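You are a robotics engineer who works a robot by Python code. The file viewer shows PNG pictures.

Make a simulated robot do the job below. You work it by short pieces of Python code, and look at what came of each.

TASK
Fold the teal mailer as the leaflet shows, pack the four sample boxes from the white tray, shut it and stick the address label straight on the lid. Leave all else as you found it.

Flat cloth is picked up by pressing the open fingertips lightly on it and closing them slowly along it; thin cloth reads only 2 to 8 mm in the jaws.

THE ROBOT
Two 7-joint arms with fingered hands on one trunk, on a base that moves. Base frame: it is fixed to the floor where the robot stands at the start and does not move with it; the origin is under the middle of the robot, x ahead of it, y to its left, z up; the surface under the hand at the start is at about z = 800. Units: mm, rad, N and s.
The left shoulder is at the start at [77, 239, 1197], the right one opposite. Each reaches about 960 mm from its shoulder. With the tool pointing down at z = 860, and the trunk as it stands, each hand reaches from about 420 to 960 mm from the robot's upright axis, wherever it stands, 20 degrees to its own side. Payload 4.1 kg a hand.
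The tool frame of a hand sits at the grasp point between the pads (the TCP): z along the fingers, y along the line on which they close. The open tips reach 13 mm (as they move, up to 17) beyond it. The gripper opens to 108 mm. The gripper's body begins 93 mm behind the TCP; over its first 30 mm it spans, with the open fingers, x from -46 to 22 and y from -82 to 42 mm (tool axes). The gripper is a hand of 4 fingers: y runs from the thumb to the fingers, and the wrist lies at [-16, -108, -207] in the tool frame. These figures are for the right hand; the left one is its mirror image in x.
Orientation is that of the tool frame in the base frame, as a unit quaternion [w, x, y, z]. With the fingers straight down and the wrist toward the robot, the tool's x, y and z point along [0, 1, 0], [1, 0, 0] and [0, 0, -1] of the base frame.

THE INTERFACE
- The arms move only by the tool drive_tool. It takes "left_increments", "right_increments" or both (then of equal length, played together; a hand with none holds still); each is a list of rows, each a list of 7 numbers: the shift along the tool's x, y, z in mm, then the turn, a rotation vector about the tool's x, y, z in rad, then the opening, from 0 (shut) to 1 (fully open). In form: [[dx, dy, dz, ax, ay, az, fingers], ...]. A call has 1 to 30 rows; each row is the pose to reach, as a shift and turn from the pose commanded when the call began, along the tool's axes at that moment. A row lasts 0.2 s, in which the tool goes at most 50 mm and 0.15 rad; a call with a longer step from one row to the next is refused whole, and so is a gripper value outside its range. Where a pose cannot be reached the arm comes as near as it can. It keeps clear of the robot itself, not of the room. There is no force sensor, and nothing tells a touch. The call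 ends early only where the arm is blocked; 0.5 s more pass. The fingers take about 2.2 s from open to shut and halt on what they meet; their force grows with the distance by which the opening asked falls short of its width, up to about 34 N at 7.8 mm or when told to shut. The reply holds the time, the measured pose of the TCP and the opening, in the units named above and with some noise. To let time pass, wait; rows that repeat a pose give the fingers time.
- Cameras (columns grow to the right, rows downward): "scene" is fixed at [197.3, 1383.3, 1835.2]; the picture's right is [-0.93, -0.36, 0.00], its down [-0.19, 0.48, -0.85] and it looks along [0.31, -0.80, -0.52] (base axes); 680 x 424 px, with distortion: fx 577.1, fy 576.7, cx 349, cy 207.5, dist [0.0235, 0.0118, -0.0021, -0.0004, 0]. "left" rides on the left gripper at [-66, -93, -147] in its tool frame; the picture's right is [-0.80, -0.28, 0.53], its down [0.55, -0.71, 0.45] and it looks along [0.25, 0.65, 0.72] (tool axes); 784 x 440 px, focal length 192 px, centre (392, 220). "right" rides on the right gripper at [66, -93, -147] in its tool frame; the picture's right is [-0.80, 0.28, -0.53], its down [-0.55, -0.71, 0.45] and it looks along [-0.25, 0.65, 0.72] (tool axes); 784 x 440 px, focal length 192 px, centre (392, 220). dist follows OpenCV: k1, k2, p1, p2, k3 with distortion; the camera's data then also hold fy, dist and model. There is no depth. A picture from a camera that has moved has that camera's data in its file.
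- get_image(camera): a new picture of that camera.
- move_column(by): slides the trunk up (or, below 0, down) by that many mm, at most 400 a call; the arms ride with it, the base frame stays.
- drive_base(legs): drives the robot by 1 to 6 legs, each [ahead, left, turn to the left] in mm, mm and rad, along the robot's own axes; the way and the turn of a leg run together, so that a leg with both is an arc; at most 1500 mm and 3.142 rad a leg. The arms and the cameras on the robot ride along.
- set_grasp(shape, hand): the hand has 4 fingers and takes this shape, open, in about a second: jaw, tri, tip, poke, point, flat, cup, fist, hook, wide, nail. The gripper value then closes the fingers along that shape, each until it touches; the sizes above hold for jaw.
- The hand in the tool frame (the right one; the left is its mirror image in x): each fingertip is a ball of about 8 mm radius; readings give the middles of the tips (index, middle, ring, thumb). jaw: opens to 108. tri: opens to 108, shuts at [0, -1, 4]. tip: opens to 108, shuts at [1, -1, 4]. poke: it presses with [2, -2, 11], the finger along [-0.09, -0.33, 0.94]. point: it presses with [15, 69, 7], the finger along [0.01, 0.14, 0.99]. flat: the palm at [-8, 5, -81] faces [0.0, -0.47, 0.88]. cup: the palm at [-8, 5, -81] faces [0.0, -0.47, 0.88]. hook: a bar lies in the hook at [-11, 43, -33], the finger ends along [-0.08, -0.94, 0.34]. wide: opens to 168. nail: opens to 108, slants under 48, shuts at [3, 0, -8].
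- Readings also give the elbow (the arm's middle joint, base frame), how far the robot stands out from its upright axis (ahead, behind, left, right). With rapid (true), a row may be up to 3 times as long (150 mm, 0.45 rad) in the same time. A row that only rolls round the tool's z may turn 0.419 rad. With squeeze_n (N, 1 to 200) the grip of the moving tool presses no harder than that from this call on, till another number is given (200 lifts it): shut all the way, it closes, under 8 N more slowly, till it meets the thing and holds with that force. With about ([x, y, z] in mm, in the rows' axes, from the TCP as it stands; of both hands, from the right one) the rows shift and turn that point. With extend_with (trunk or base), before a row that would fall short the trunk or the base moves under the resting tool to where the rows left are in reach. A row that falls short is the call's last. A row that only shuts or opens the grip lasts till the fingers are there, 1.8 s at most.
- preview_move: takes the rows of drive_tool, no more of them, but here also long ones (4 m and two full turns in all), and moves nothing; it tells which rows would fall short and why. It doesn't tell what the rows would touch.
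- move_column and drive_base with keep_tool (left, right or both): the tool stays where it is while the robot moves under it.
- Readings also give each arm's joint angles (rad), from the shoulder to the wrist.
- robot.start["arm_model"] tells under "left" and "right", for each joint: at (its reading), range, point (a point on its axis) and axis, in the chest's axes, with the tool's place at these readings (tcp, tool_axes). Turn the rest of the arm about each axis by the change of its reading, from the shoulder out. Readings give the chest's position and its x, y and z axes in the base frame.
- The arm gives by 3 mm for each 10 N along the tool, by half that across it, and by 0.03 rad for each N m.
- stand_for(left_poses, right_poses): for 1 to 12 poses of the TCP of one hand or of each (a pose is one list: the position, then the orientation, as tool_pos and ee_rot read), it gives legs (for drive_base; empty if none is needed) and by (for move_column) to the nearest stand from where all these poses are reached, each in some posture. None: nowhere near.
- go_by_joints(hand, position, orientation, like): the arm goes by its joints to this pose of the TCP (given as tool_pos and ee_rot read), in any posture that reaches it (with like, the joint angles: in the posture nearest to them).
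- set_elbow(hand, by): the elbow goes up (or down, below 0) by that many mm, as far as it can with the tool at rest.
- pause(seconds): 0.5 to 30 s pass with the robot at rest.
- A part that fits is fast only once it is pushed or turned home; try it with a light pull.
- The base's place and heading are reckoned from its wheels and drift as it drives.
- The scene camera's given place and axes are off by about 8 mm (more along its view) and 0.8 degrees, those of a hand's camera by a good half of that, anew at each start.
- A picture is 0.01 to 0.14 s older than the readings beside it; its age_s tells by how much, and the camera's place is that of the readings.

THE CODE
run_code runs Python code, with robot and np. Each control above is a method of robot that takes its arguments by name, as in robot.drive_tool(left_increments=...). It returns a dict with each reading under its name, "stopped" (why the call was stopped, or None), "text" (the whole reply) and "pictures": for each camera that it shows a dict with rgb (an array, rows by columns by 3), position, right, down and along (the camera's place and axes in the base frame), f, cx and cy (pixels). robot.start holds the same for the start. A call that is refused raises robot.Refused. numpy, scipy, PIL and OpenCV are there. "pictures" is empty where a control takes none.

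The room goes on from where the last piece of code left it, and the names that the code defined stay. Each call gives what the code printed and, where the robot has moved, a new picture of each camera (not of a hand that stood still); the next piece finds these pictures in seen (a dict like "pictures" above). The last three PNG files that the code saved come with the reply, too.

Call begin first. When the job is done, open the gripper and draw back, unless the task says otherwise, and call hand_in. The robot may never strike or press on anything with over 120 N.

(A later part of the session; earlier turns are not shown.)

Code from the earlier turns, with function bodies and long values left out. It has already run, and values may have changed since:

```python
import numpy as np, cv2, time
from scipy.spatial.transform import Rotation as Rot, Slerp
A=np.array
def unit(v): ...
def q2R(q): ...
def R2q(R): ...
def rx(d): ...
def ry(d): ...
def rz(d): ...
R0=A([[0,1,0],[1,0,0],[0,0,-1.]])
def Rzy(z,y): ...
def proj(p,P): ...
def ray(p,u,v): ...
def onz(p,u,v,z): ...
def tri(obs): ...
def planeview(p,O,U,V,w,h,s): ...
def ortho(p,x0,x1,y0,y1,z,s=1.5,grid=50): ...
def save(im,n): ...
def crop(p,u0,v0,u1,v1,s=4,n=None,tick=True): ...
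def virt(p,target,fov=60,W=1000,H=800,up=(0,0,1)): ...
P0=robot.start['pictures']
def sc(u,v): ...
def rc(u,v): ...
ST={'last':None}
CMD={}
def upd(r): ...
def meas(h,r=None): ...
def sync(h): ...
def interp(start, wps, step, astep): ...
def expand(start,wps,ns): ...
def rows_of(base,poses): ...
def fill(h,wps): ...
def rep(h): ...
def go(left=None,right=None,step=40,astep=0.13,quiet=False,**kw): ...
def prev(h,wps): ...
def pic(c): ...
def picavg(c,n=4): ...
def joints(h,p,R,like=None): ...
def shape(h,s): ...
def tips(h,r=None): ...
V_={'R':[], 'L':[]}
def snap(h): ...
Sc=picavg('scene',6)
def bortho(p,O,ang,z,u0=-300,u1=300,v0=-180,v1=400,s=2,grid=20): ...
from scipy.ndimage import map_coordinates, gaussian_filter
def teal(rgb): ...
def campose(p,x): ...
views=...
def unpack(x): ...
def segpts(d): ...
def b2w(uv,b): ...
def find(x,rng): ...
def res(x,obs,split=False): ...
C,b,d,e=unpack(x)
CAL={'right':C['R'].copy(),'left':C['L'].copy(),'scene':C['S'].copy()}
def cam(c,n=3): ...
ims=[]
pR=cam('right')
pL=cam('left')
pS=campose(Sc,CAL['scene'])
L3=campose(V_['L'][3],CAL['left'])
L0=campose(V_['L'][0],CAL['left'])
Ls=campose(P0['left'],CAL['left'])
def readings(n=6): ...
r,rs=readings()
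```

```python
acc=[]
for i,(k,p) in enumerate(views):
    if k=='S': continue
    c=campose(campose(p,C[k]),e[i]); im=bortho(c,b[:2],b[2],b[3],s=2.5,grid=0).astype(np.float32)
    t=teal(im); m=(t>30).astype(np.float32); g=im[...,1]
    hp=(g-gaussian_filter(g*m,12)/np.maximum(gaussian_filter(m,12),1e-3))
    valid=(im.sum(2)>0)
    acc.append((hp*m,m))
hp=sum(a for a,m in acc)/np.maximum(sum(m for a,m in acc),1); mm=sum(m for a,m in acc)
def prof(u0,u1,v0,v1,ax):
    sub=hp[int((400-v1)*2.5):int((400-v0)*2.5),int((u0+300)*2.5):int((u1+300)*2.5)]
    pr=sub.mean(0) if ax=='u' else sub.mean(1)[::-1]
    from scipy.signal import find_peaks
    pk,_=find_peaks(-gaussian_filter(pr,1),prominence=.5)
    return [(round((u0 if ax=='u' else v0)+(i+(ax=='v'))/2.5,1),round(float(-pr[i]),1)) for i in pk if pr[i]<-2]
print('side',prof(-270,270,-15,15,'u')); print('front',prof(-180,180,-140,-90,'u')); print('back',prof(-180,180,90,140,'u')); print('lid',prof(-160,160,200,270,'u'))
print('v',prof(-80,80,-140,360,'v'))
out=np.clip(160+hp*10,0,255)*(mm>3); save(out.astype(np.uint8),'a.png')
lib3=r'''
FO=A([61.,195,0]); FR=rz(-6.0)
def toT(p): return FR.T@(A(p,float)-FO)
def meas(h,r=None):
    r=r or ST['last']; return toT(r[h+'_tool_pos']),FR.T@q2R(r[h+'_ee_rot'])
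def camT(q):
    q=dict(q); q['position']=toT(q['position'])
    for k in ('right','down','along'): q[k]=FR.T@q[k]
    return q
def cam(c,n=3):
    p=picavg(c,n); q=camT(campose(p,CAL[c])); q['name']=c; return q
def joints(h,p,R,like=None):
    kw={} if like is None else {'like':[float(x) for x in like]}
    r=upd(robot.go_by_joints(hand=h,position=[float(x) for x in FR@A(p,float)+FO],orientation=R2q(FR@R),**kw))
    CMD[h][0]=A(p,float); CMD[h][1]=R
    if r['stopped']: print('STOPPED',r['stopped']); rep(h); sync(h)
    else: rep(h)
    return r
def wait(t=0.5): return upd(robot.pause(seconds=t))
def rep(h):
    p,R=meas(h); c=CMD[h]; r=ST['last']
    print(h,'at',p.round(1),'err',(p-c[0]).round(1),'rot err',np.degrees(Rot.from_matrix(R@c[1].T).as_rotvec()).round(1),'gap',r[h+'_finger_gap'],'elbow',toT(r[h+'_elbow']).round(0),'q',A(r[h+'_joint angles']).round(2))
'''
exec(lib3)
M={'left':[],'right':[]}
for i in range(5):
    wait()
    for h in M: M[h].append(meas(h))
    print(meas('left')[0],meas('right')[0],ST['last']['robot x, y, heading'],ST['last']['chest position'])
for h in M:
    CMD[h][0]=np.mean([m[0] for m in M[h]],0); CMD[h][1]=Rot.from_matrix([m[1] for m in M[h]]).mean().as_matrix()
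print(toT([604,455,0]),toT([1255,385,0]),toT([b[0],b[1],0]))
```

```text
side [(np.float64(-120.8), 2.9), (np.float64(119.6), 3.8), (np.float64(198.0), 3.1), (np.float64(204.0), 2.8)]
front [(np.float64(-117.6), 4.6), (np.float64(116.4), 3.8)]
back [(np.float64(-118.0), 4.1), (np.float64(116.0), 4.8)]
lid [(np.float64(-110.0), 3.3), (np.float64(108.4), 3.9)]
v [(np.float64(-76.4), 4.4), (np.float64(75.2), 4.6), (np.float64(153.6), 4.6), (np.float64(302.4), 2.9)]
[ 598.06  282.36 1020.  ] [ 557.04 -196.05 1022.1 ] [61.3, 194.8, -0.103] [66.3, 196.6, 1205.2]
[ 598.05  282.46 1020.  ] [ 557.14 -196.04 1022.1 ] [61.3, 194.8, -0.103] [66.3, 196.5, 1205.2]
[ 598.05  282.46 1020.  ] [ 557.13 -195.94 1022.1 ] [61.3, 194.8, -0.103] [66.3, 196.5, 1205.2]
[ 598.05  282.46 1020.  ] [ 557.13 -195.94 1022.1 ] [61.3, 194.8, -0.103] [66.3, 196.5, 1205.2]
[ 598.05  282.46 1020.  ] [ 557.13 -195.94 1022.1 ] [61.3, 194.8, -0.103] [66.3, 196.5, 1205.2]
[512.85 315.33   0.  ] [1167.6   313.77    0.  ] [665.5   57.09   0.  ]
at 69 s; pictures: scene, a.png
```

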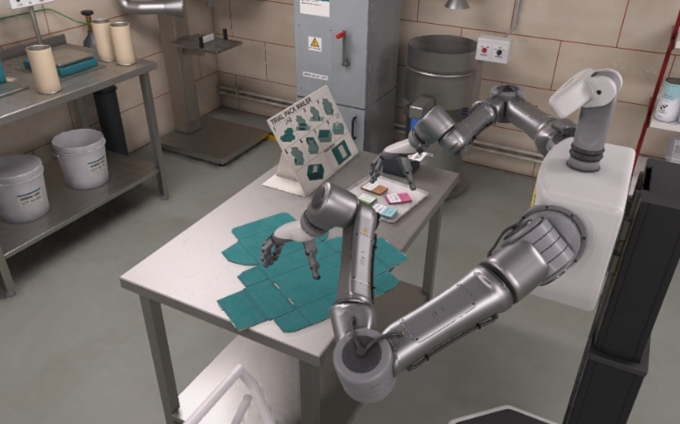

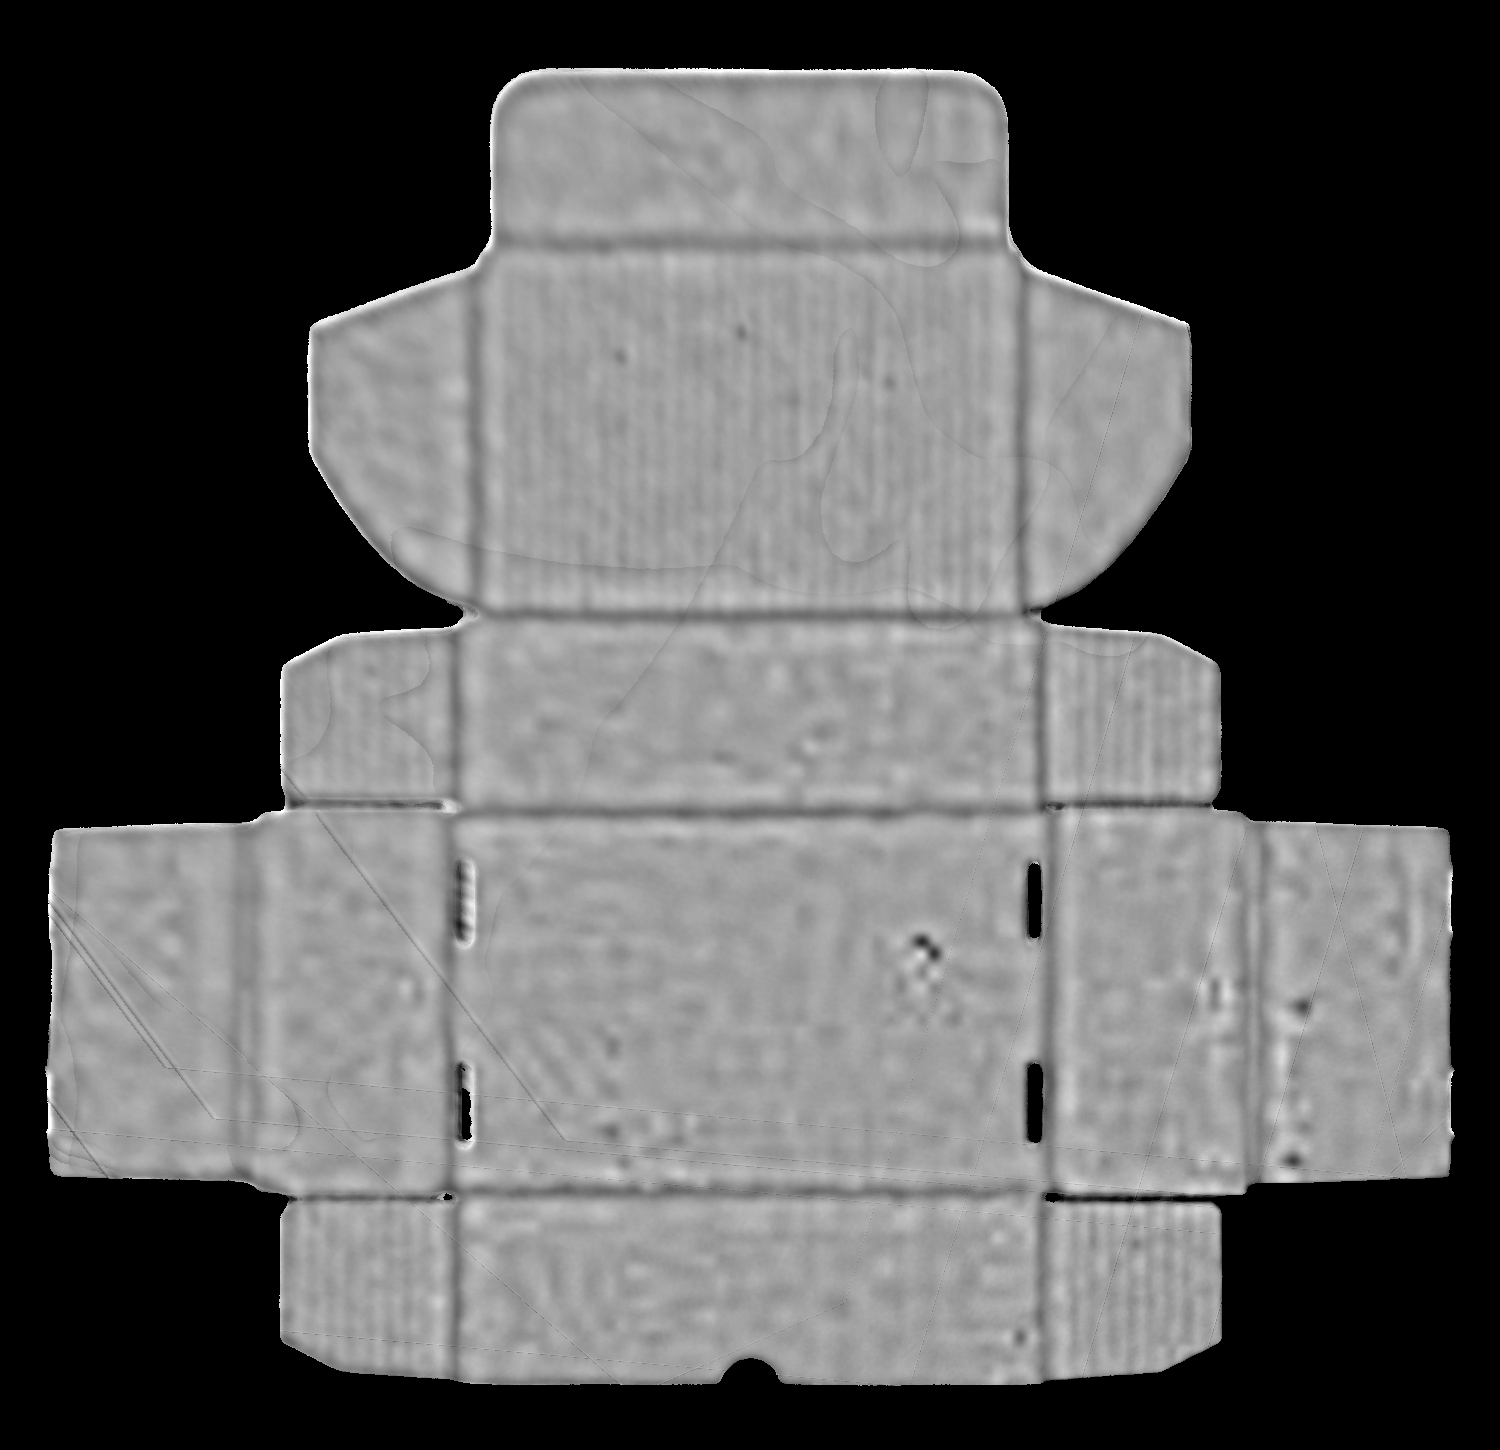

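```python
lib4=r'''
from scipy.optimize import least_squares
from scipy.ndimage import map_coordinates, gaussian_filter
from matplotlib.path import Path as _P
'''
try:
    exec(lib4); print('mpl ok')
except Exception as ex: print(ex)
lib4=r'''
from scipy.optimize import least_squares
from scipy.ndimage import map_coordinates, gaussian_filter
def mir(poly): return [(-u,v) for u,v in poly][::-1]
PAN={}
def addp(n,par,h,d,poly): PAN[n]=dict(par=par,h=A(h,float),d=A(d,float),poly=A(poly,float))
addp('B',None,(0,0),(0,0),[(-120.2,-75.8),(120.2,-75.8),(120.2,75.8),(-120.2,75.8)])
addp('F','B',(0,-75.8),(0,-1),[(-117,-153.5),(-12,-153.5),(-8,-145),(0,-142),(8,-145),(12,-153.5),(117,-153.5),(117,-75.8),(-117,-75.8)])
addp('K','B',(0,75.8),(0,1),[(-117,75.8),(117,75.8),(117,154.2),(-117,154.2)])
addp('L','K',(0,154.2),(0,1),[(-109.2,154.2),(109.2,154.2),(109.2,303),(-109.2,303)])
addp('T','L',(0,303),(0,1),[(-103.2,303),(103.2,303),(103.2,352),(101,362),(94,370),(84,372.5),(-84,372.5),(-94,370),(-101,362),(-103.2,352)])
for s,sg in (('r',1),('l',-1)):
    f=(lambda p:p) if sg==1 else mir
    addp('EF'+s,'F',(117*sg,0),(sg,0),f([(117,-151.5),(163,-148.5),(188,-136),(188,-83),(184,-79.5),(117,-79.5)]))
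    addp('EK'+s,'K',(117*sg,0),(sg,0),f([(117,79.5),(184,79.5),(188,83),(188,136),(163,148.5),(117,151.5)]))
    addp('S'+s,'B',(120.2*sg,0),(sg,0),f([(120.2,-76.5),(198.5,-76.5),(198.5,76.5),(120.2,76.5)]))
    addp('M'+s,'S'+s,(198.5*sg,0),(sg,0),f([(198.5,-73),(204.8,-73),(204.8,73),(198.5,73)]))
    addp('I'+s,'M'+s,(204.8*sg,0),(sg,0),f([(204.8,-72.5),(280,-70),(280,70),(204.8,72.5)]))
    addp('D'+s,'L',(109.2*sg,0),(sg,0),f([(109.2,155.5),(124,160),(140,171),(158,191),(176.5,219),(176.5,270),(109.2,294)]))
BOX=dict(x=665.5,y=57.1,yaw=-28.3,z=801.,pitch=0.,roll=0.); BOX.update({k:0. for k in PAN if k!='B'})
def frames(B=None):
    B=B or BOX; Rb=rz(B['yaw'])@ry(B['pitch'])@rx(B['roll'])@A([[0,1,0],[-1,0,0],[0,0,1.]])
    F={'B':(Rb,A([B['x'],B['y'],B['z']]))}
    for n,p in PAN.items():
        if n=='B': continue
        Rp,tp=F[p['par']]; ax=np.cross(np.r_[p['d'],0],[0,0,1]); a=np.radians(B[n]); 
        K=A([[0,-ax[2],ax[1]],[ax[2],0,-ax[0]],[-ax[1],ax[0],0]]); Rh=np.eye(3)+np.sin(a)*K+(1-np.cos(a))*K@K
        h=np.r_[p['h'],0]; F[n]=(Rp@Rh,tp+Rp@(h-Rh@h))
    return F
def pp(n,u,v,w=0,B=None,**kw):
    B=dict(B or BOX); B.update(kw); R,t=frames(B)[n]; return t+R@A([u,v,w],float)
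def inpoly(poly,q):
    x,y=q[:,0:1],q[:,1:2]; a=poly; b=np.roll(poly,-1,0)
    c=((a[:,1]>y)!=(b[:,1]>y))&(x<(b[:,0]-a[:,0])*(y-a[:,1])/(b[:,1]-a[:,1]+1e-12)+a[:,0])
    return c.sum(1)%2==1
SAMP={}
for n,p in PAN.items():
    pts=[];tg=[]
    for a,b_ in zip(p['poly'],np.roll(p['poly'],-1,0)):
        L=np.linalg.norm(b_-a); k=max(1,int(L/5))
        for i in range(k): pts.append(np.r_[a+(b_-a)*(i+.5)/k,0]); tg.append(np.r_[(b_-a)/L,0])
    SAMP[n]=(A(pts),A(tg))
def visible(c,W,own,F):
    vis=np.ones(len(W),bool)
    for n,p in PAN.items():
        if n==own: continue
        R,t=F[n]; o=R.T@(c['position']-t); q=(W-t)@R
        den=o[2]-q[:,2]; s=o[2]/np.where(abs(den)<1e-9,1e-9,den); X=o+(q-o)*s[:,None]
        dist=np.linalg.norm(q-o,axis=1)
        hit=(s>0)&((1-s)*dist>3)&inpoly(p['poly'],X[:,:2]); vis&=~hit
    return vis
def overlay(c,B=None,im=None,col=(255,60,0)):
    F=frames(B); im=c['rgb'].copy() if im is None else im
    for n in PAN:
        R,t=F[n]; W=SAMP[n][0]@R.T+t; vis=visible(c,W,n,F)&((W-c['position'])@c['along']>10)
        for u,v in proj(c,W[vis]):
            if 0<=u<im.shape[1] and 0<=v<im.shape[0]: cv2.circle(im,(int(round(u*8)),int(round(v*8))),8,col,-1,cv2.LINE_AA,3)
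    return im
def zoomcam(c,u0,v0,u1,v1,s):
    q=dict(c); q['rgb']=cv2.resize(c['rgb'][v0:v1,u0:u1],None,fx=s,fy=s,interpolation=cv2.INTER_CUBIC)
    q['f']=c['f']*s; q['fy']=c.get('fy',c['f'])*s; q['cx']=(c['cx']-u0+.5)*s-.5; q['cy']=(c['cy']-v0+.5)*s-.5; return q
def teal(rgb):
    f=rgb.astype(np.float32); return ((f[...,1]+f[...,2])/2-f[...,0])
def tealn(rgb):
    f=rgb.astype(np.float32); return ((f[...,1]+f[...,2])/2-f[...,0])/((f[...,1]+f[...,2])/2+15)
def fitbox(cs,keys,B=None,rngs=(14,8,5,3),verbose=True,prior=None):
    B=dict(B or BOX); x0=A([B[k] for k in keys],float); x=x0.copy()
    TE=[teal(c['rgb']) for c in cs]; TN=[tealn(c['rgb']) for c in cs]
    def mk(x):
        D=dict(B); D.update({k:float(a) for k,a in zip(keys,x)}); return D
    for rng in rngs:
        F=frames(mk(x)); obs=[]
        for c,te,tn in zip(cs,TE,TN):
            H,Wd=te.shape
            sil=np.zeros((H,Wd),np.uint8)
            for n,p in PAN.items():
                R,t=F[n]; W=SAMP[n][0]@R.T+t; W=W[(W-c['position'])@c['along']>15]
                if len(W)>2: cv2.fillPoly(sil,[np.clip(proj(c,W),-3000,3000).round().astype(np.int32)],1)
            sil=cv2.morphologyEx(sil,cv2.MORPH_CLOSE,np.ones((3,3),np.uint8))
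            for n in PAN:
                R,t=F[n]; S,Tg=SAMP[n]; W=S@R.T+t; vis=visible(c,W,n,F)&((W-c['position'])@c['along']>20)
                px=proj(c,W); tg=proj(c,W+Tg@R.T)-px; tg/=np.linalg.norm(tg,axis=1)[:,None]+1e-9; nn=tg[:,::-1]*[1,-1]
                vis&=(px[:,0]>4)&(px[:,0]<Wd-5)&(px[:,1]>4)&(px[:,1]<H-5)
                idx=[];P_=[];N_=[]
                for j in np.where(vis)[0]:
                    a=px[j]+3*nn[j]; b_=px[j]-3*nn[j]; sa=sil[int(round(a[1])),int(round(a[0]))]; sb=sil[int(round(b_[1])),int(round(b_[0]))]
                    if sa==sb: continue
                    no=nn[j] if sb else -nn[j]
                    r_=rng*(0.6 if c.get('name')=='scene' else 1)+2
                    ts=np.arange(-r_,r_+.01,.5); q=px[j]+ts[:,None]*no
                    v=map_coordinates(tn,[q[:,1],q[:,0]],order=1,mode='nearest')
                    cr=np.where((v[:-1]>=.2)&(v[1:]<.2))[0]
                    if len(cr)==0: continue
                    m=cr[np.argmin(abs(ts[cr]))]
                    v2=map_coordinates(te,[q[:,1],q[:,0]],order=1,mode='nearest'); lo=max(0,m-5); hi=min(len(v2)-1,m+6)
                    th=(v2[lo]+v2[hi])/2; k=np.where((v2[lo:hi]>=th)&(v2[lo+1:hi+1]<th))[0]
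                    if len(k)==0: continue
                    m=lo+k[0]; f=(v2[m]-th)/(v2[m]-v2[m+1]); idx.append(j); P_.append(q[m]*(1-f)+q[m+1]*f); N_.append(no)
                if idx: obs.append((c,n,S[idx],A(P_),A(N_)))
        def res(x,split=False):
            F=frames(mk(x)); r=[((proj(c,S@F[n][0].T+F[n][1])-P_)*N_).sum(1) for c,n,S,P_,N_ in obs]
            if split: return r
            return np.concatenate(r+[(x-x0)/(prior or 15)])
        s=least_squares(res,x,loss='cauchy',f_scale=max(1,rng/4),max_nfev=20); x=s.x
    r=np.concatenate(res(x,True)); sd=np.sqrt(np.diag(np.linalg.pinv(s.jac.T@s.jac)))
    if verbose: print('fit n',len(r),'med',np.median(abs(r)).round(2),' '.join(f'{k}={a:.1f}({e:.1f})' for k,a,e in zip(keys,x,sd)))
    return mk(x)
def show(cs,B=None,ov=True,n='a.png',W=780,H=620,tgt=None,size=330):
    B=B or BOX; ims=[]
    for c in cs:
        t=pp('B',0,40,50,B) if tgt is None else A(tgt,float)
        d=np.linalg.norm(t-c['position']); fov=min(105,2*np.degrees(np.arctan(size/d)))
        v=virt(c,t,fov=fov,W=W,H=H); ims.append(overlay(v,B) if ov else v['rgb'])
    if len(ims)==3: ims.append(ims[0]*0)
    save(np.hstack(ims) if len(ims)<3 else np.vstack([np.hstack(ims[:2]),np.hstack(ims[2:])]),n)
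def cams(): return [cam('left'),cam('right'),cam('scene')]
'''
exec(lib4)
cs=cams()
BOX['z']=802
for c in cs: fitbox([c],['x','y','yaw'])
BOX=fitbox(cs[:2],['x','y','yaw'])
show(cs)
```

```text
No module named 'matplotlib'
fit n 343 med 0.21 x=665.5(0.2) y=57.2(0.2) yaw=-28.4(0.1)
fit n 429 med 0.37 x=664.2(0.1) y=55.9(0.2) yaw=-28.3(0.0)
fit n 315 med 0.17 x=665.0(0.3) y=58.0(0.3) yaw=-28.4(0.1)
fit n 774 med 0.34 x=664.8(0.1) y=56.7(0.2) yaw=-28.3(0.0)
at 69 s; pictures: a.png
```

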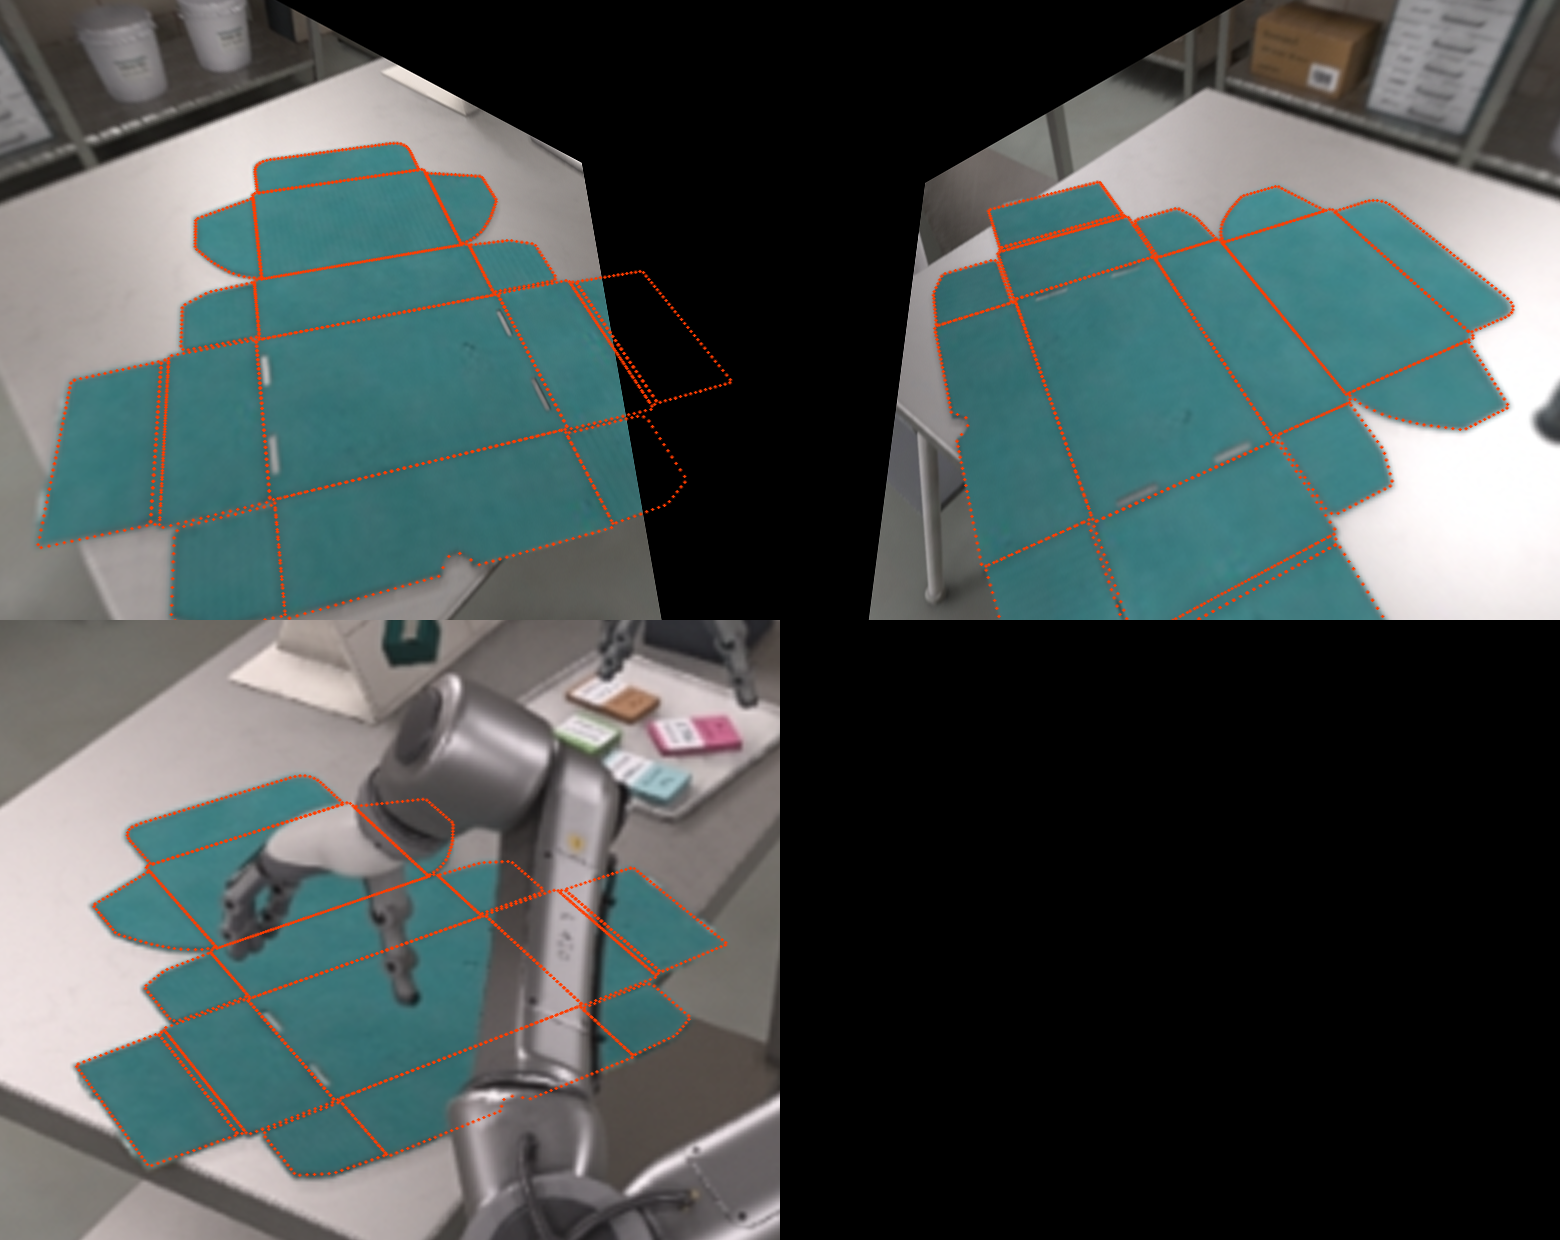

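```python
shape('left','poke'); shape('right','poke'); wait(1.0)
print(ST['last']['left_fingertips'],ST['last']['right_fingertips'])
def tipoff(h,i=0): return A(ST['last'][h+'_fingertips'][i],float)
def at(h,P,R,i=0,off=None):
    return A(P,float)-R@(tipoff(h,i) if off is None else A(off,float))
RL=rz(-28-35)@R0; RR=rz(-28+35)@R0
pL=pp('B',-85,0); pR=pp('B',85,0)
go(left=[(at('left',pL+[0,0,80],RL),RL),(at('left',pL+[0,0,20],RL),RL)],right=[(at('right',pR+[0,0,80],RR),RR),(at('right',pR+[0,0,20],RR),RR)])
for i in range(9):
    go(left=[(CMD['left'][0]-[0,0,2],)],right=[(CMD['right'][0]-[0,0,2],)],quiet=True)
    print(i,[ (round(CMD[h][0][2],1),round(meas(h)[0][2],1),tips(h)[0].round(1),tipoff(h)) for h in ('left','right')])
```

```text
left poke [[-2.3, 3.0, 3.5], [9.7, -4.4, -45.3], [27.4, -8.2, -54.1], [-5.4, -2.3, -40.8]] None
right poke [[2.8, 6.2, 4.9], [-9.7, -3.2, -45.7], [-27.1, -7.9, -54.0], [6.6, -0.6, -43.5]] None
[[-3.2, -0.2, 3.2], [9.9, -3.4, -50.6], [27.1, -7.4, -59.7], [-5.6, -4.1, -44.3]] [[1.8, 1.3, 3.1], [-9.8, -4.2, -51.1], [-26.6, -7.6, -59.9], [6.0, -3.7, -44.5]]
left at [706.  128.8 825.6] err [-2.  -4.   0.4] rot err [ 0.3 -0.2 -0.2] gap 0.1 elbow [ 375.  417. 1027.] q [ 0.85  0.66 -0.82  1.53  1.23 -1.05 -0.31]
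right at [623.7 -21.1 825.5] err [ 0.3 -1.   0.4] rot err [ 0.  -0.3 -0. ] gap 0.0 elbow [ 409. -376. 1059.] q [ 1.02  0.62 -1.4   1.9   0.43 -1.34  1.52]
0 [(np.float64(823.2), np.float64(823.7), array([702.9, 129.8, 820.5]), array([-3.2, -0.2,  3.2])), (np.float64(823.1), np.float64(823.6), array([623.9, -18.2, 820.5]), array([1.8, 1.3, 3.1]))]
1 [(np.float64(821.2), np.float64(821.2), array([703.9, 129.9, 818. ]), array([-3.2, -0.2,  3.2])), (np.float64(821.1), np.float64(822.4), array([625.4, -17.9, 819.3]), array([1.8, 1.3, 3.1]))]
2 [(np.float64(819.2), np.float64(820.4), array([704.4, 131.3, 817.2]), array([-3.2, -0.2,  3.2])), (np.float64(819.1), np.float64(819.8), array([625.4, -18.7, 816.7]), array([1.8, 1.3, 3.1]))]
3 [(np.float64(817.2), np.float64(817.9), array([704.3, 130.4, 814.7]), array([-3.2, -0.2,  3.2])), (np.float64(817.1), np.float64(816.8), array([626.9, -19.3, 813.7]), array([1.8, 1.3, 3.1]))]
4 [(np.float64(815.2), np.float64(815.8), array([706.5, 130.6, 812.6]), array([-3.2, -0.2,  3.2])), (np.float64(815.1), np.float64(816.0), array([626.5, -19.6, 812.9]), array([1.8, 1.3, 3.1]))]
5 [(np.float64(813.2), np.float64(814.4), array([705.2, 130. , 811.2]), array([-3.2, -0.2,  3.2])), (np.float64(813.1), np.float64(816.2), array([625.5, -19.2, 813.1]), array([1.8, 1.3, 3.1]))]
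6 [(np.float64(811.2), np.float64(814.8), array([706. , 131.4, 811.7]), array([-3.3, -1.4,  3.1])), (np.float64(811.1), np.float64(814.3), array([624.9, -18.4, 811.6]), array([ 2.8, -0.4,  2.7]))]
7 [(np.float64(809.2), np.float64(814.7), array([705.9, 131.3, 811.6]), array([-3.3, -1.4,  3.1])), (np.float64(809.1), np.float64(814.3), array([625.4, -19.5, 811.6]), array([ 1.6, -0.1,  2.7]))]
8 [(np.float64(807.2), np.float64(814.6), array([706.2, 130.9, 811.5]), array([-3.3, -1.4,  3.1])), (np.float64(807.1), np.float64(814.8), array([625.6, -17.4, 811.5]), array([ 3.4, -0.9,  3.3]))]
at 83 s; pictures: scene, right, left
```

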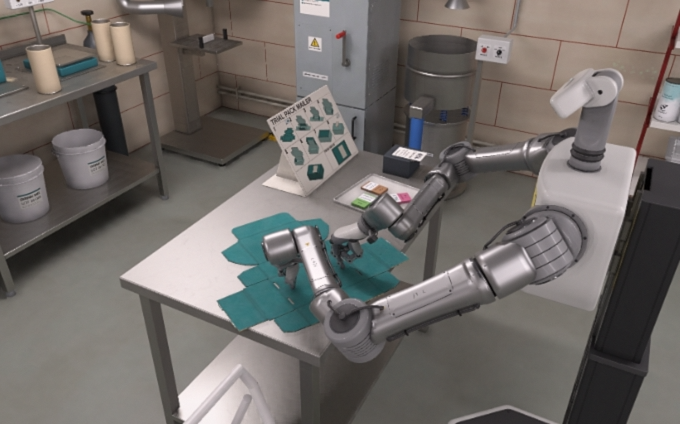

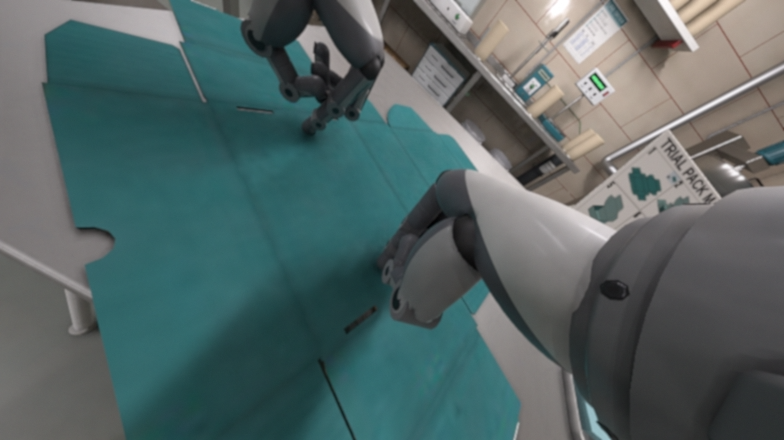

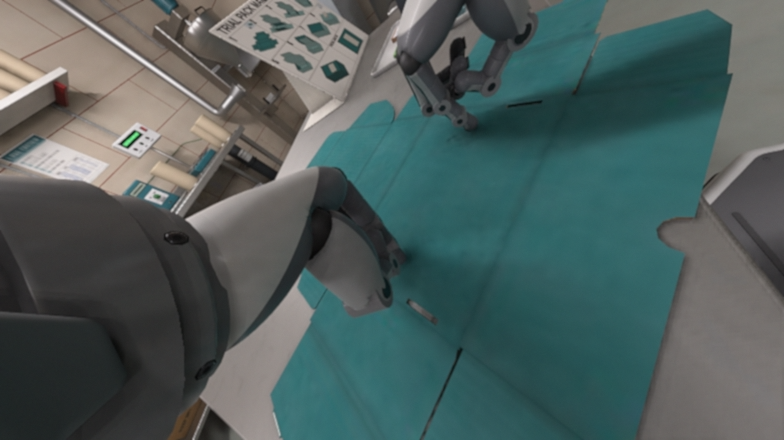

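```python
ZT=800.5; BOX['z']=802.
for h in CMD: pass
go(left=[(np.r_[CMD['left'][0][:2],811.5],)],right=[(np.r_[CMD['right'][0][:2],811.5],)])
def drag(dx,dy,dyaw,hands=('left','right'),n=8,step=10):
    c=A([BOX['x'],BOX['y'],0]); W={}
    for h in hands:
        p,R,g=CMD[h]; W[h]=[(c+A([dx,dy,0])*t+rz(dyaw*t)@(p-c),rz(dyaw*t)@R) for t in np.linspace(0,1,n+1)[1:]]
    ok=go(step=step,**W)
    BOX['x']+=dx; BOX['y']+=dy; BOX['yaw']+=dyaw
    return ok
drag(605-BOX['x'],90-BOX['y'],-BOX['yaw'],n=12)
cs=cams(); BOX=fitbox(cs,['x','y','yaw']); show(cs)
```

```text
left at [709.7 131.8 814.3] err [ 1.7 -1.   2.8] rot err [ 0.1  0.  -0.1] gap 0.1 elbow [ 372.  412. 1024.] q [ 0.84  0.65 -0.83  1.5   1.24 -1.04 -0.34]
right at [625.  -20.6 812.7] err [ 1.6 -0.5  1.2] rot err [ 0.1 -0.2  0.1] gap 0.0 elbow [ 408. -374. 1050.] q [ 1.    0.61 -1.4   1.87  0.41 -1.32  1.51]
left at [608.5 177.6 813.3] err [1.5 0.1 1.8] rot err [-0.3 -0.4  0.2] gap 0.1 elbow [269. 476. 967.] q [ 0.5   0.76 -0.74  2.    0.66 -1.14  0.42]
right at [606.6   3.1 813.9] err [1.6 0.3 2.4] rot err [ 0.  -0.3 -0.4] gap 0.0 elbow [ 413. -392. 1081.] q [ 1.07  0.68 -1.48  1.9   0.52 -0.96  1.13]
fit n 101 med 0.79 x=612.5(0.7) y=73.1(1.4) yaw=-2.9(0.4)
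at 86 s; pictures: scene, right, left, a.png
```

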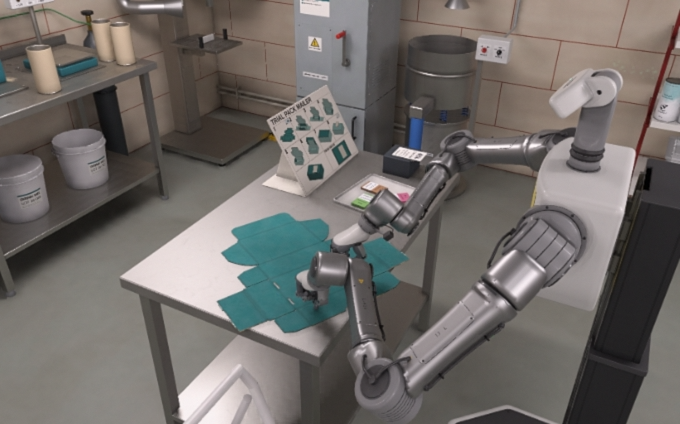

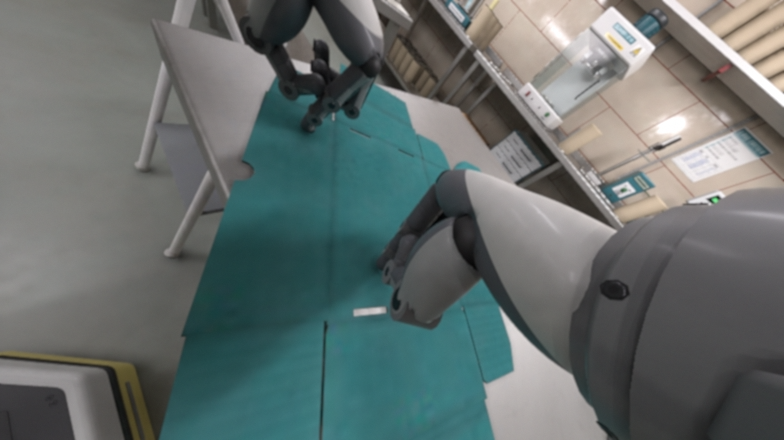

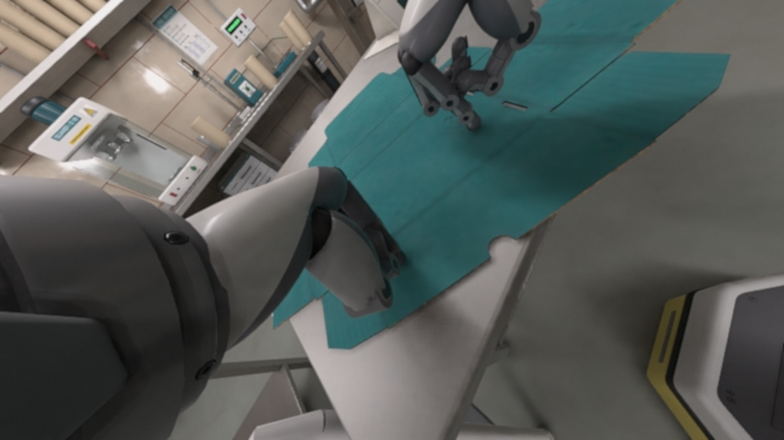

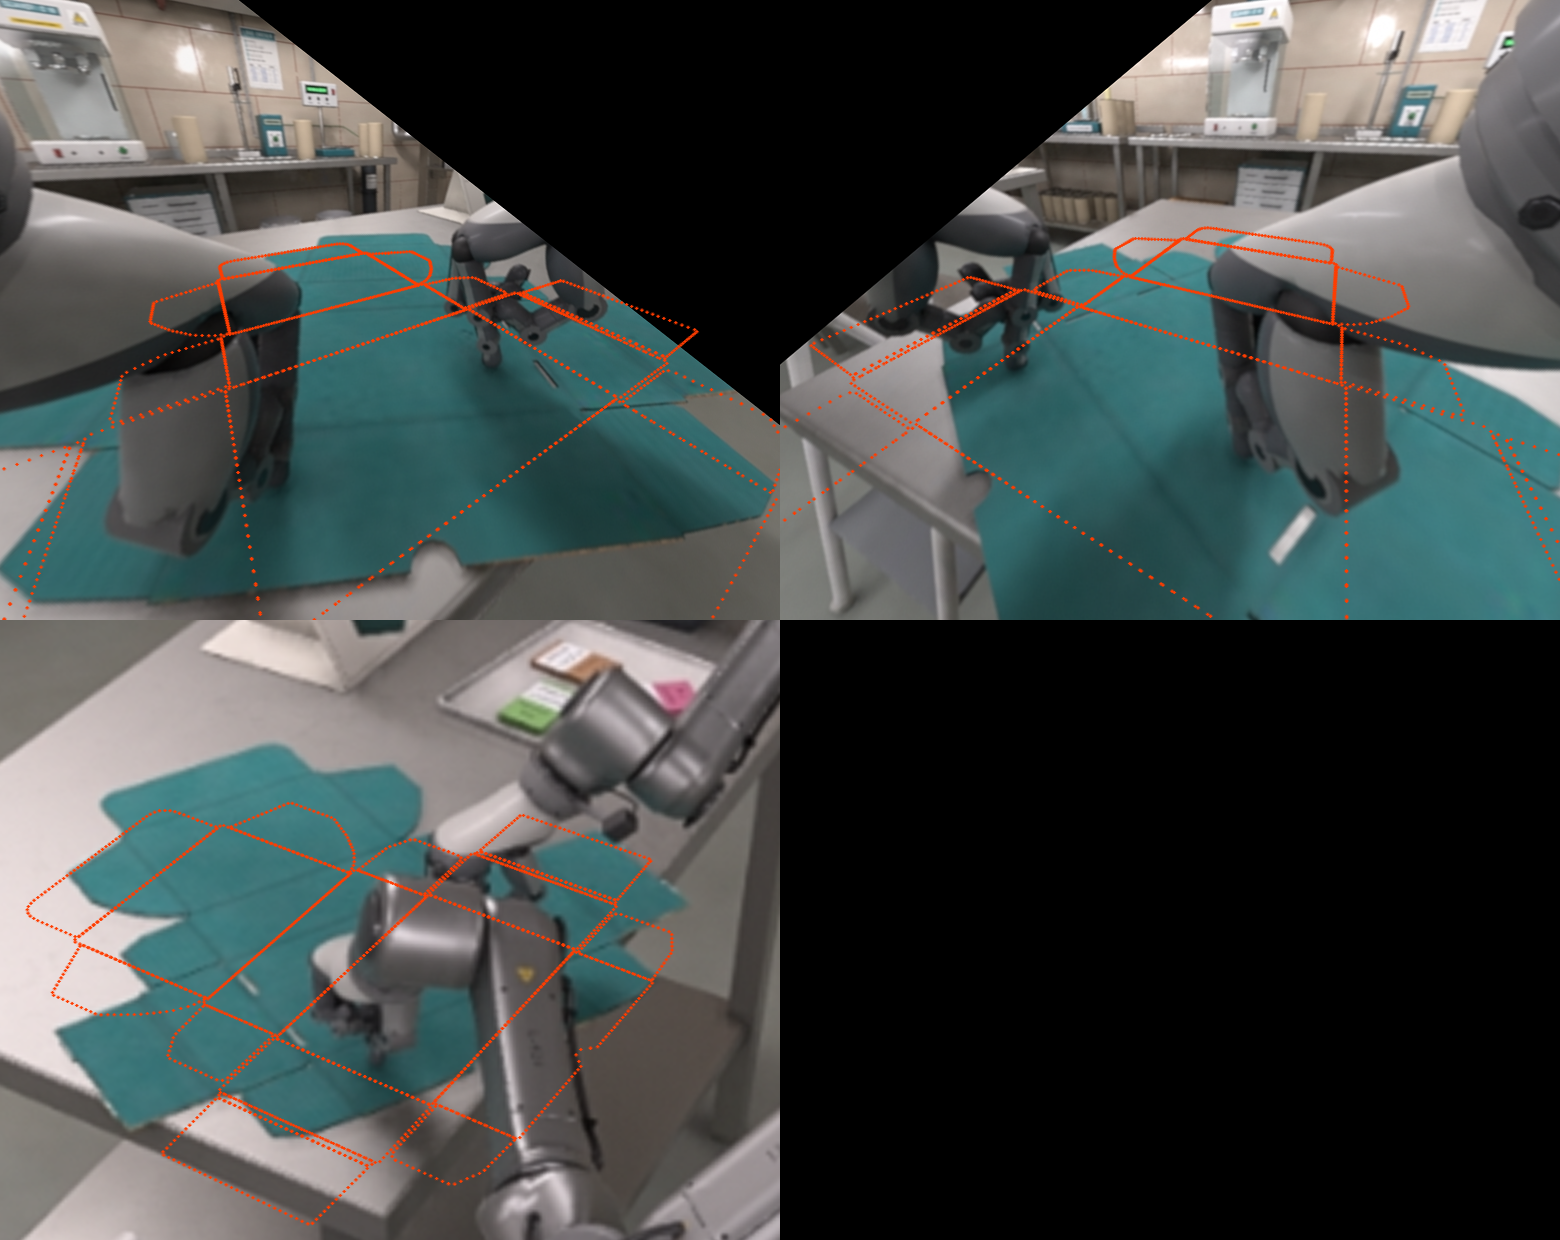

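```python
go(left=[(CMD['left'][0]+[0,0,60],),([600,300,950],R0)],right=[(CMD['right'][0]+[0,0,60],),([600,-200,950],R0)])
BOX.update(x=664.8,y=56.7,yaw=-28.3)
shape('left','jaw'); shape('right','jaw'); wait(1)
cs=cams(); BOX=fitbox(cs,['x','y','yaw'])
def touch(hs,zstart=None,dz=1.5,thr=2.5,nmax=20):
    hs=list(hs); e0={h:meas(h)[0][2]-CMD[h][0][2] for h in hs}; act=set(hs)
    for i in range(nmax):
        go(**{h:[(CMD[h][0]-[0,0,dz],)] for h in act},quiet=True)
        for h in list(act):
            e=meas(h)[0][2]-CMD[h][0][2]-e0[h]
            if e>thr: act.discard(h); print(h,'touch: cmd',CMD[h][0].round(1),'meas',meas(h)[0].round(1),'tips z',tips(h)[:,2].round(1))
        if not act: break
RL=rz(-28-15)@R0; RR=rz(-28+15)@R0
pL=pp('B',-85,30); pR=pp('B',85,30)
go(left=[(pL+[0,0,90],RL),(pL+[0,0,22],RL)],right=[(pR+[0,0,90],RR),(pR+[0,0,22],RR)])
touch(['left','right'],thr=3)
drag(-15,8,7,n=3)
cs=cams(); BOX=fitbox(cs,['x','y','yaw']); show(cs)
```

```text
left at [599.6 299.5 950.3] err [-0.4 -0.5  0.3] rot err [ 0.1  0.1 -0. ] gap 0.1 elbow [ 258.  531. 1026.] q [ 0.52  0.96 -0.49  2.22  0.67 -1.55  0.94]
right at [ 600.9 -200.   950.4] err [0.9 0.  0.4] rot err [ 0.  -0.2 -0.2] gap 0.0 elbow [ 341. -524. 1184.] q [ 1.12  1.16 -1.3   2.28  0.69 -1.32  1.52]
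left jaw [[-6.6, 55.3, 4.8], [10.3, 53.7, 3.4], [27.1, 53.0, 2.0], [7.0, -57.7, 3.0]] None
right jaw [[7.1, 58.8, 5.7], [-9.9, 54.7, 4.2], [-28.7, 55.4, 1.4], [-6.7, -57.7, 2.2]] None
fit n 1026 med 0.31 x=664.0(0.1) y=57.9(0.2) yaw=-28.2(0.0)
left at [731.3 118.3 824.9] err [ 0.7 -0.4  0.9] rot err [ 0.1 -0.1 -0.3] gap 106.7 elbow [ 376.  390. 1005.] q [ 0.82  0.58 -0.8   1.54  0.91 -1.06  0.12]
right at [654.3 -30.8 822.3] err [ 4.   0.4 -1.7] rot err [-0.1  0.1  0. ] gap 104.5 elbow [ 433. -344. 1074.] q [ 1.13  0.56 -1.45  1.79  0.53 -1.49  1.82]
right touch: cmd [650.3 -31.2 818. ] meas [650.6 -30.6 819.4] tips z [815.3 815.2 818.6 816.9]
left touch: cmd [730.6 118.7 809. ] meas [731.6 117.5 815.3] tips z [812.3 812.7 815.8 812.3]
left at [710.7 133.2 814.1] err [ 2.9 -1.1  5.1] rot err [-0.7 -0.9 -0.1] gap 105.7 elbow [346. 408. 981.] q [ 0.73  0.6  -0.78  1.64  0.76 -1.08  0.29]
right at [647.7 -23.3 818.1] err [1.4 0.9 0.1] rot err [-0.  -0.5 -0.1] gap 104.5 elbow [ 434. -350. 1077.] q [ 1.12  0.57 -1.48  1.81  0.5  -1.41  1.75]
fit n 772 med 0.36 x=662.5(0.2) y=58.9(0.2) yaw=-27.8(0.0)
at 102 s; pictures: scene, right, left, a.png
```

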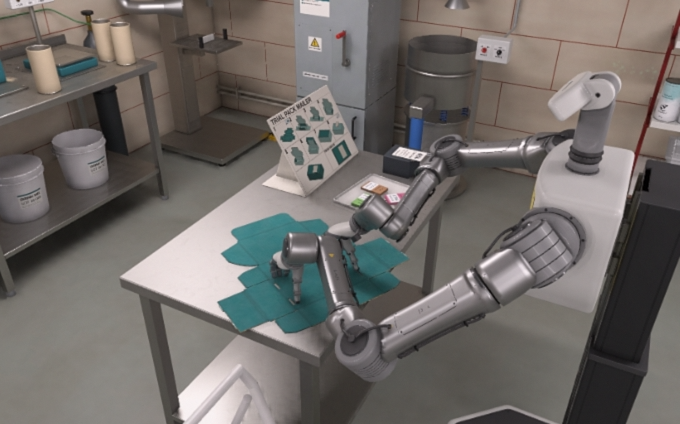

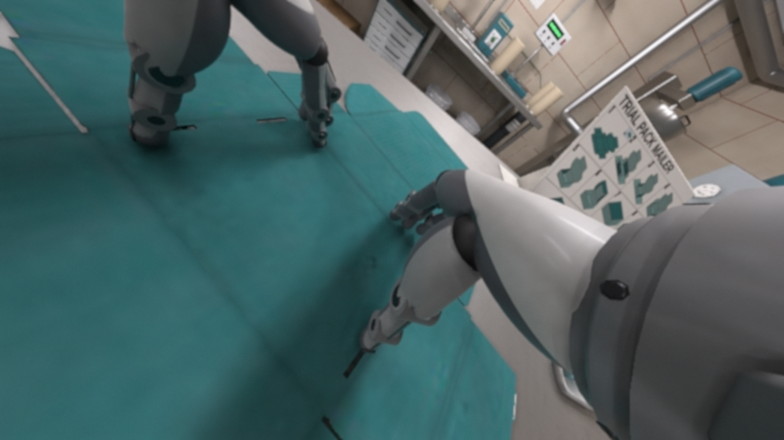

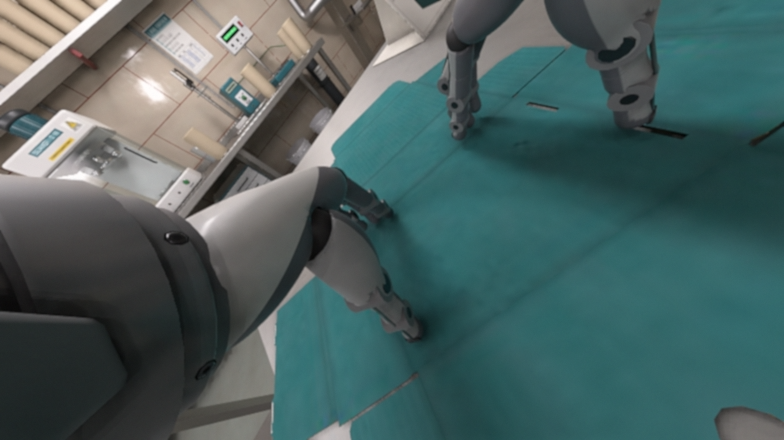

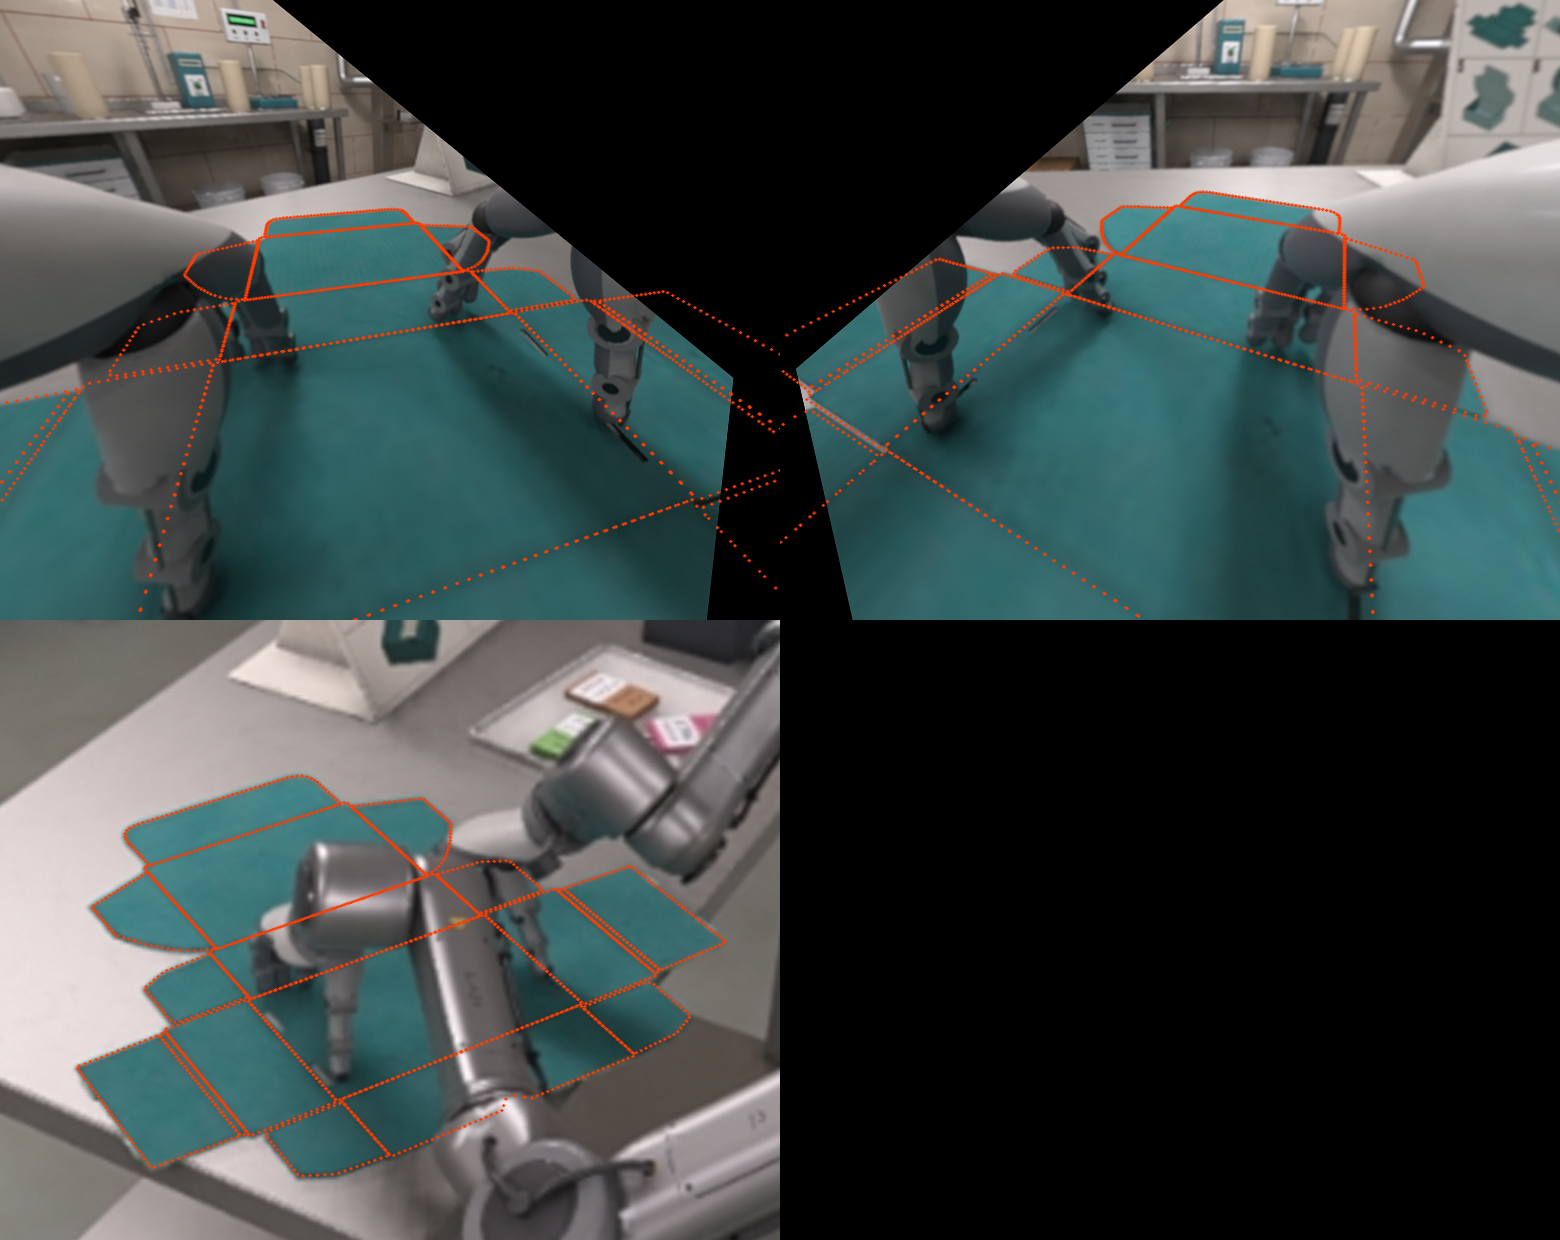

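```python
go(left=[(CMD['left'][0]+[0,0,60],),([700,200,900],rz(-80)@R0)],right=[(CMD['right'][0]+[0,0,60],),([580,-60,960],R0)])
shape('right','nail')
Rt=rx(-25)@R0
go(right=[([580,60,960],Rt,0.42)])
wait(1); print(ST['last']['right_fingertips'],ST['last']['right_finger_gap'])
p=cam('left',6); v=virt(p,meas('right')[0]+[0,0,20],fov=45,W=900,H=800,up=-Rt[:,2])
for t in tips('right'):
    u_,v_=proj(v,t)[0]; rr=8*v['f']/np.linalg.norm(t-v['position']); cv2.circle(v['rgb'],(int(u_),int(v_)),int(rr),(255,0,0),1)
save(v['rgb'],'a.png')
p=cam('right',6); v=virt(p,meas('right')[0],fov=35,W=900,H=800,up=-Rt[:,2])
for t in tips('right'):
    u_,v_=proj(v,t)[0]; rr=8*v['f']/np.linalg.norm(t-v['position']); cv2.circle(v['rgb'],(int(u_),int(v_)),int(rr),(255,0,0),1)
save(v['rgb'],'b.png')
```

```text
left at [701.  201.1 902.1] err [1.  1.1 2.1] rot err [ 0.  -0.1  0.1] gap 105.1 elbow [ 379.  446. 1072.] q [ 0.92  0.78 -0.67  1.49  1.57 -1.32 -0.72]
right at [582.6 -59.8 958.8] err [ 2.6  0.2 -1.2] rot err [ 0.  -0.2  0.2] gap 104.5 elbow [ 426. -415. 1158.] q [ 1.24  0.81 -1.34  2.25  0.7  -1.59  1.7 ]
right nail [[0.4, 62.8, 2.9], [-10.4, -4.2, -49.9], [-27.0, -8.8, -54.1], [-8.7, -62.2, 1.7]] None
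right at [581.7  58.5 961.6] err [ 1.7 -1.5  1.6] rot err [-0.2  0.1 -0.3] gap 52.0 elbow [ 478. -200. 1244.] q [ 1.65  0.32 -1.62  1.87  1.03 -1.79  1.75]
[[1.2, 29.9, -6.8], [-9.1, -4.0, -50.8], [-26.8, -8.9, -59.7], [-1.9, -30.4, -8.8]] 45.5
at 108 s; pictures: scene, right, left, a.png, b.png
```

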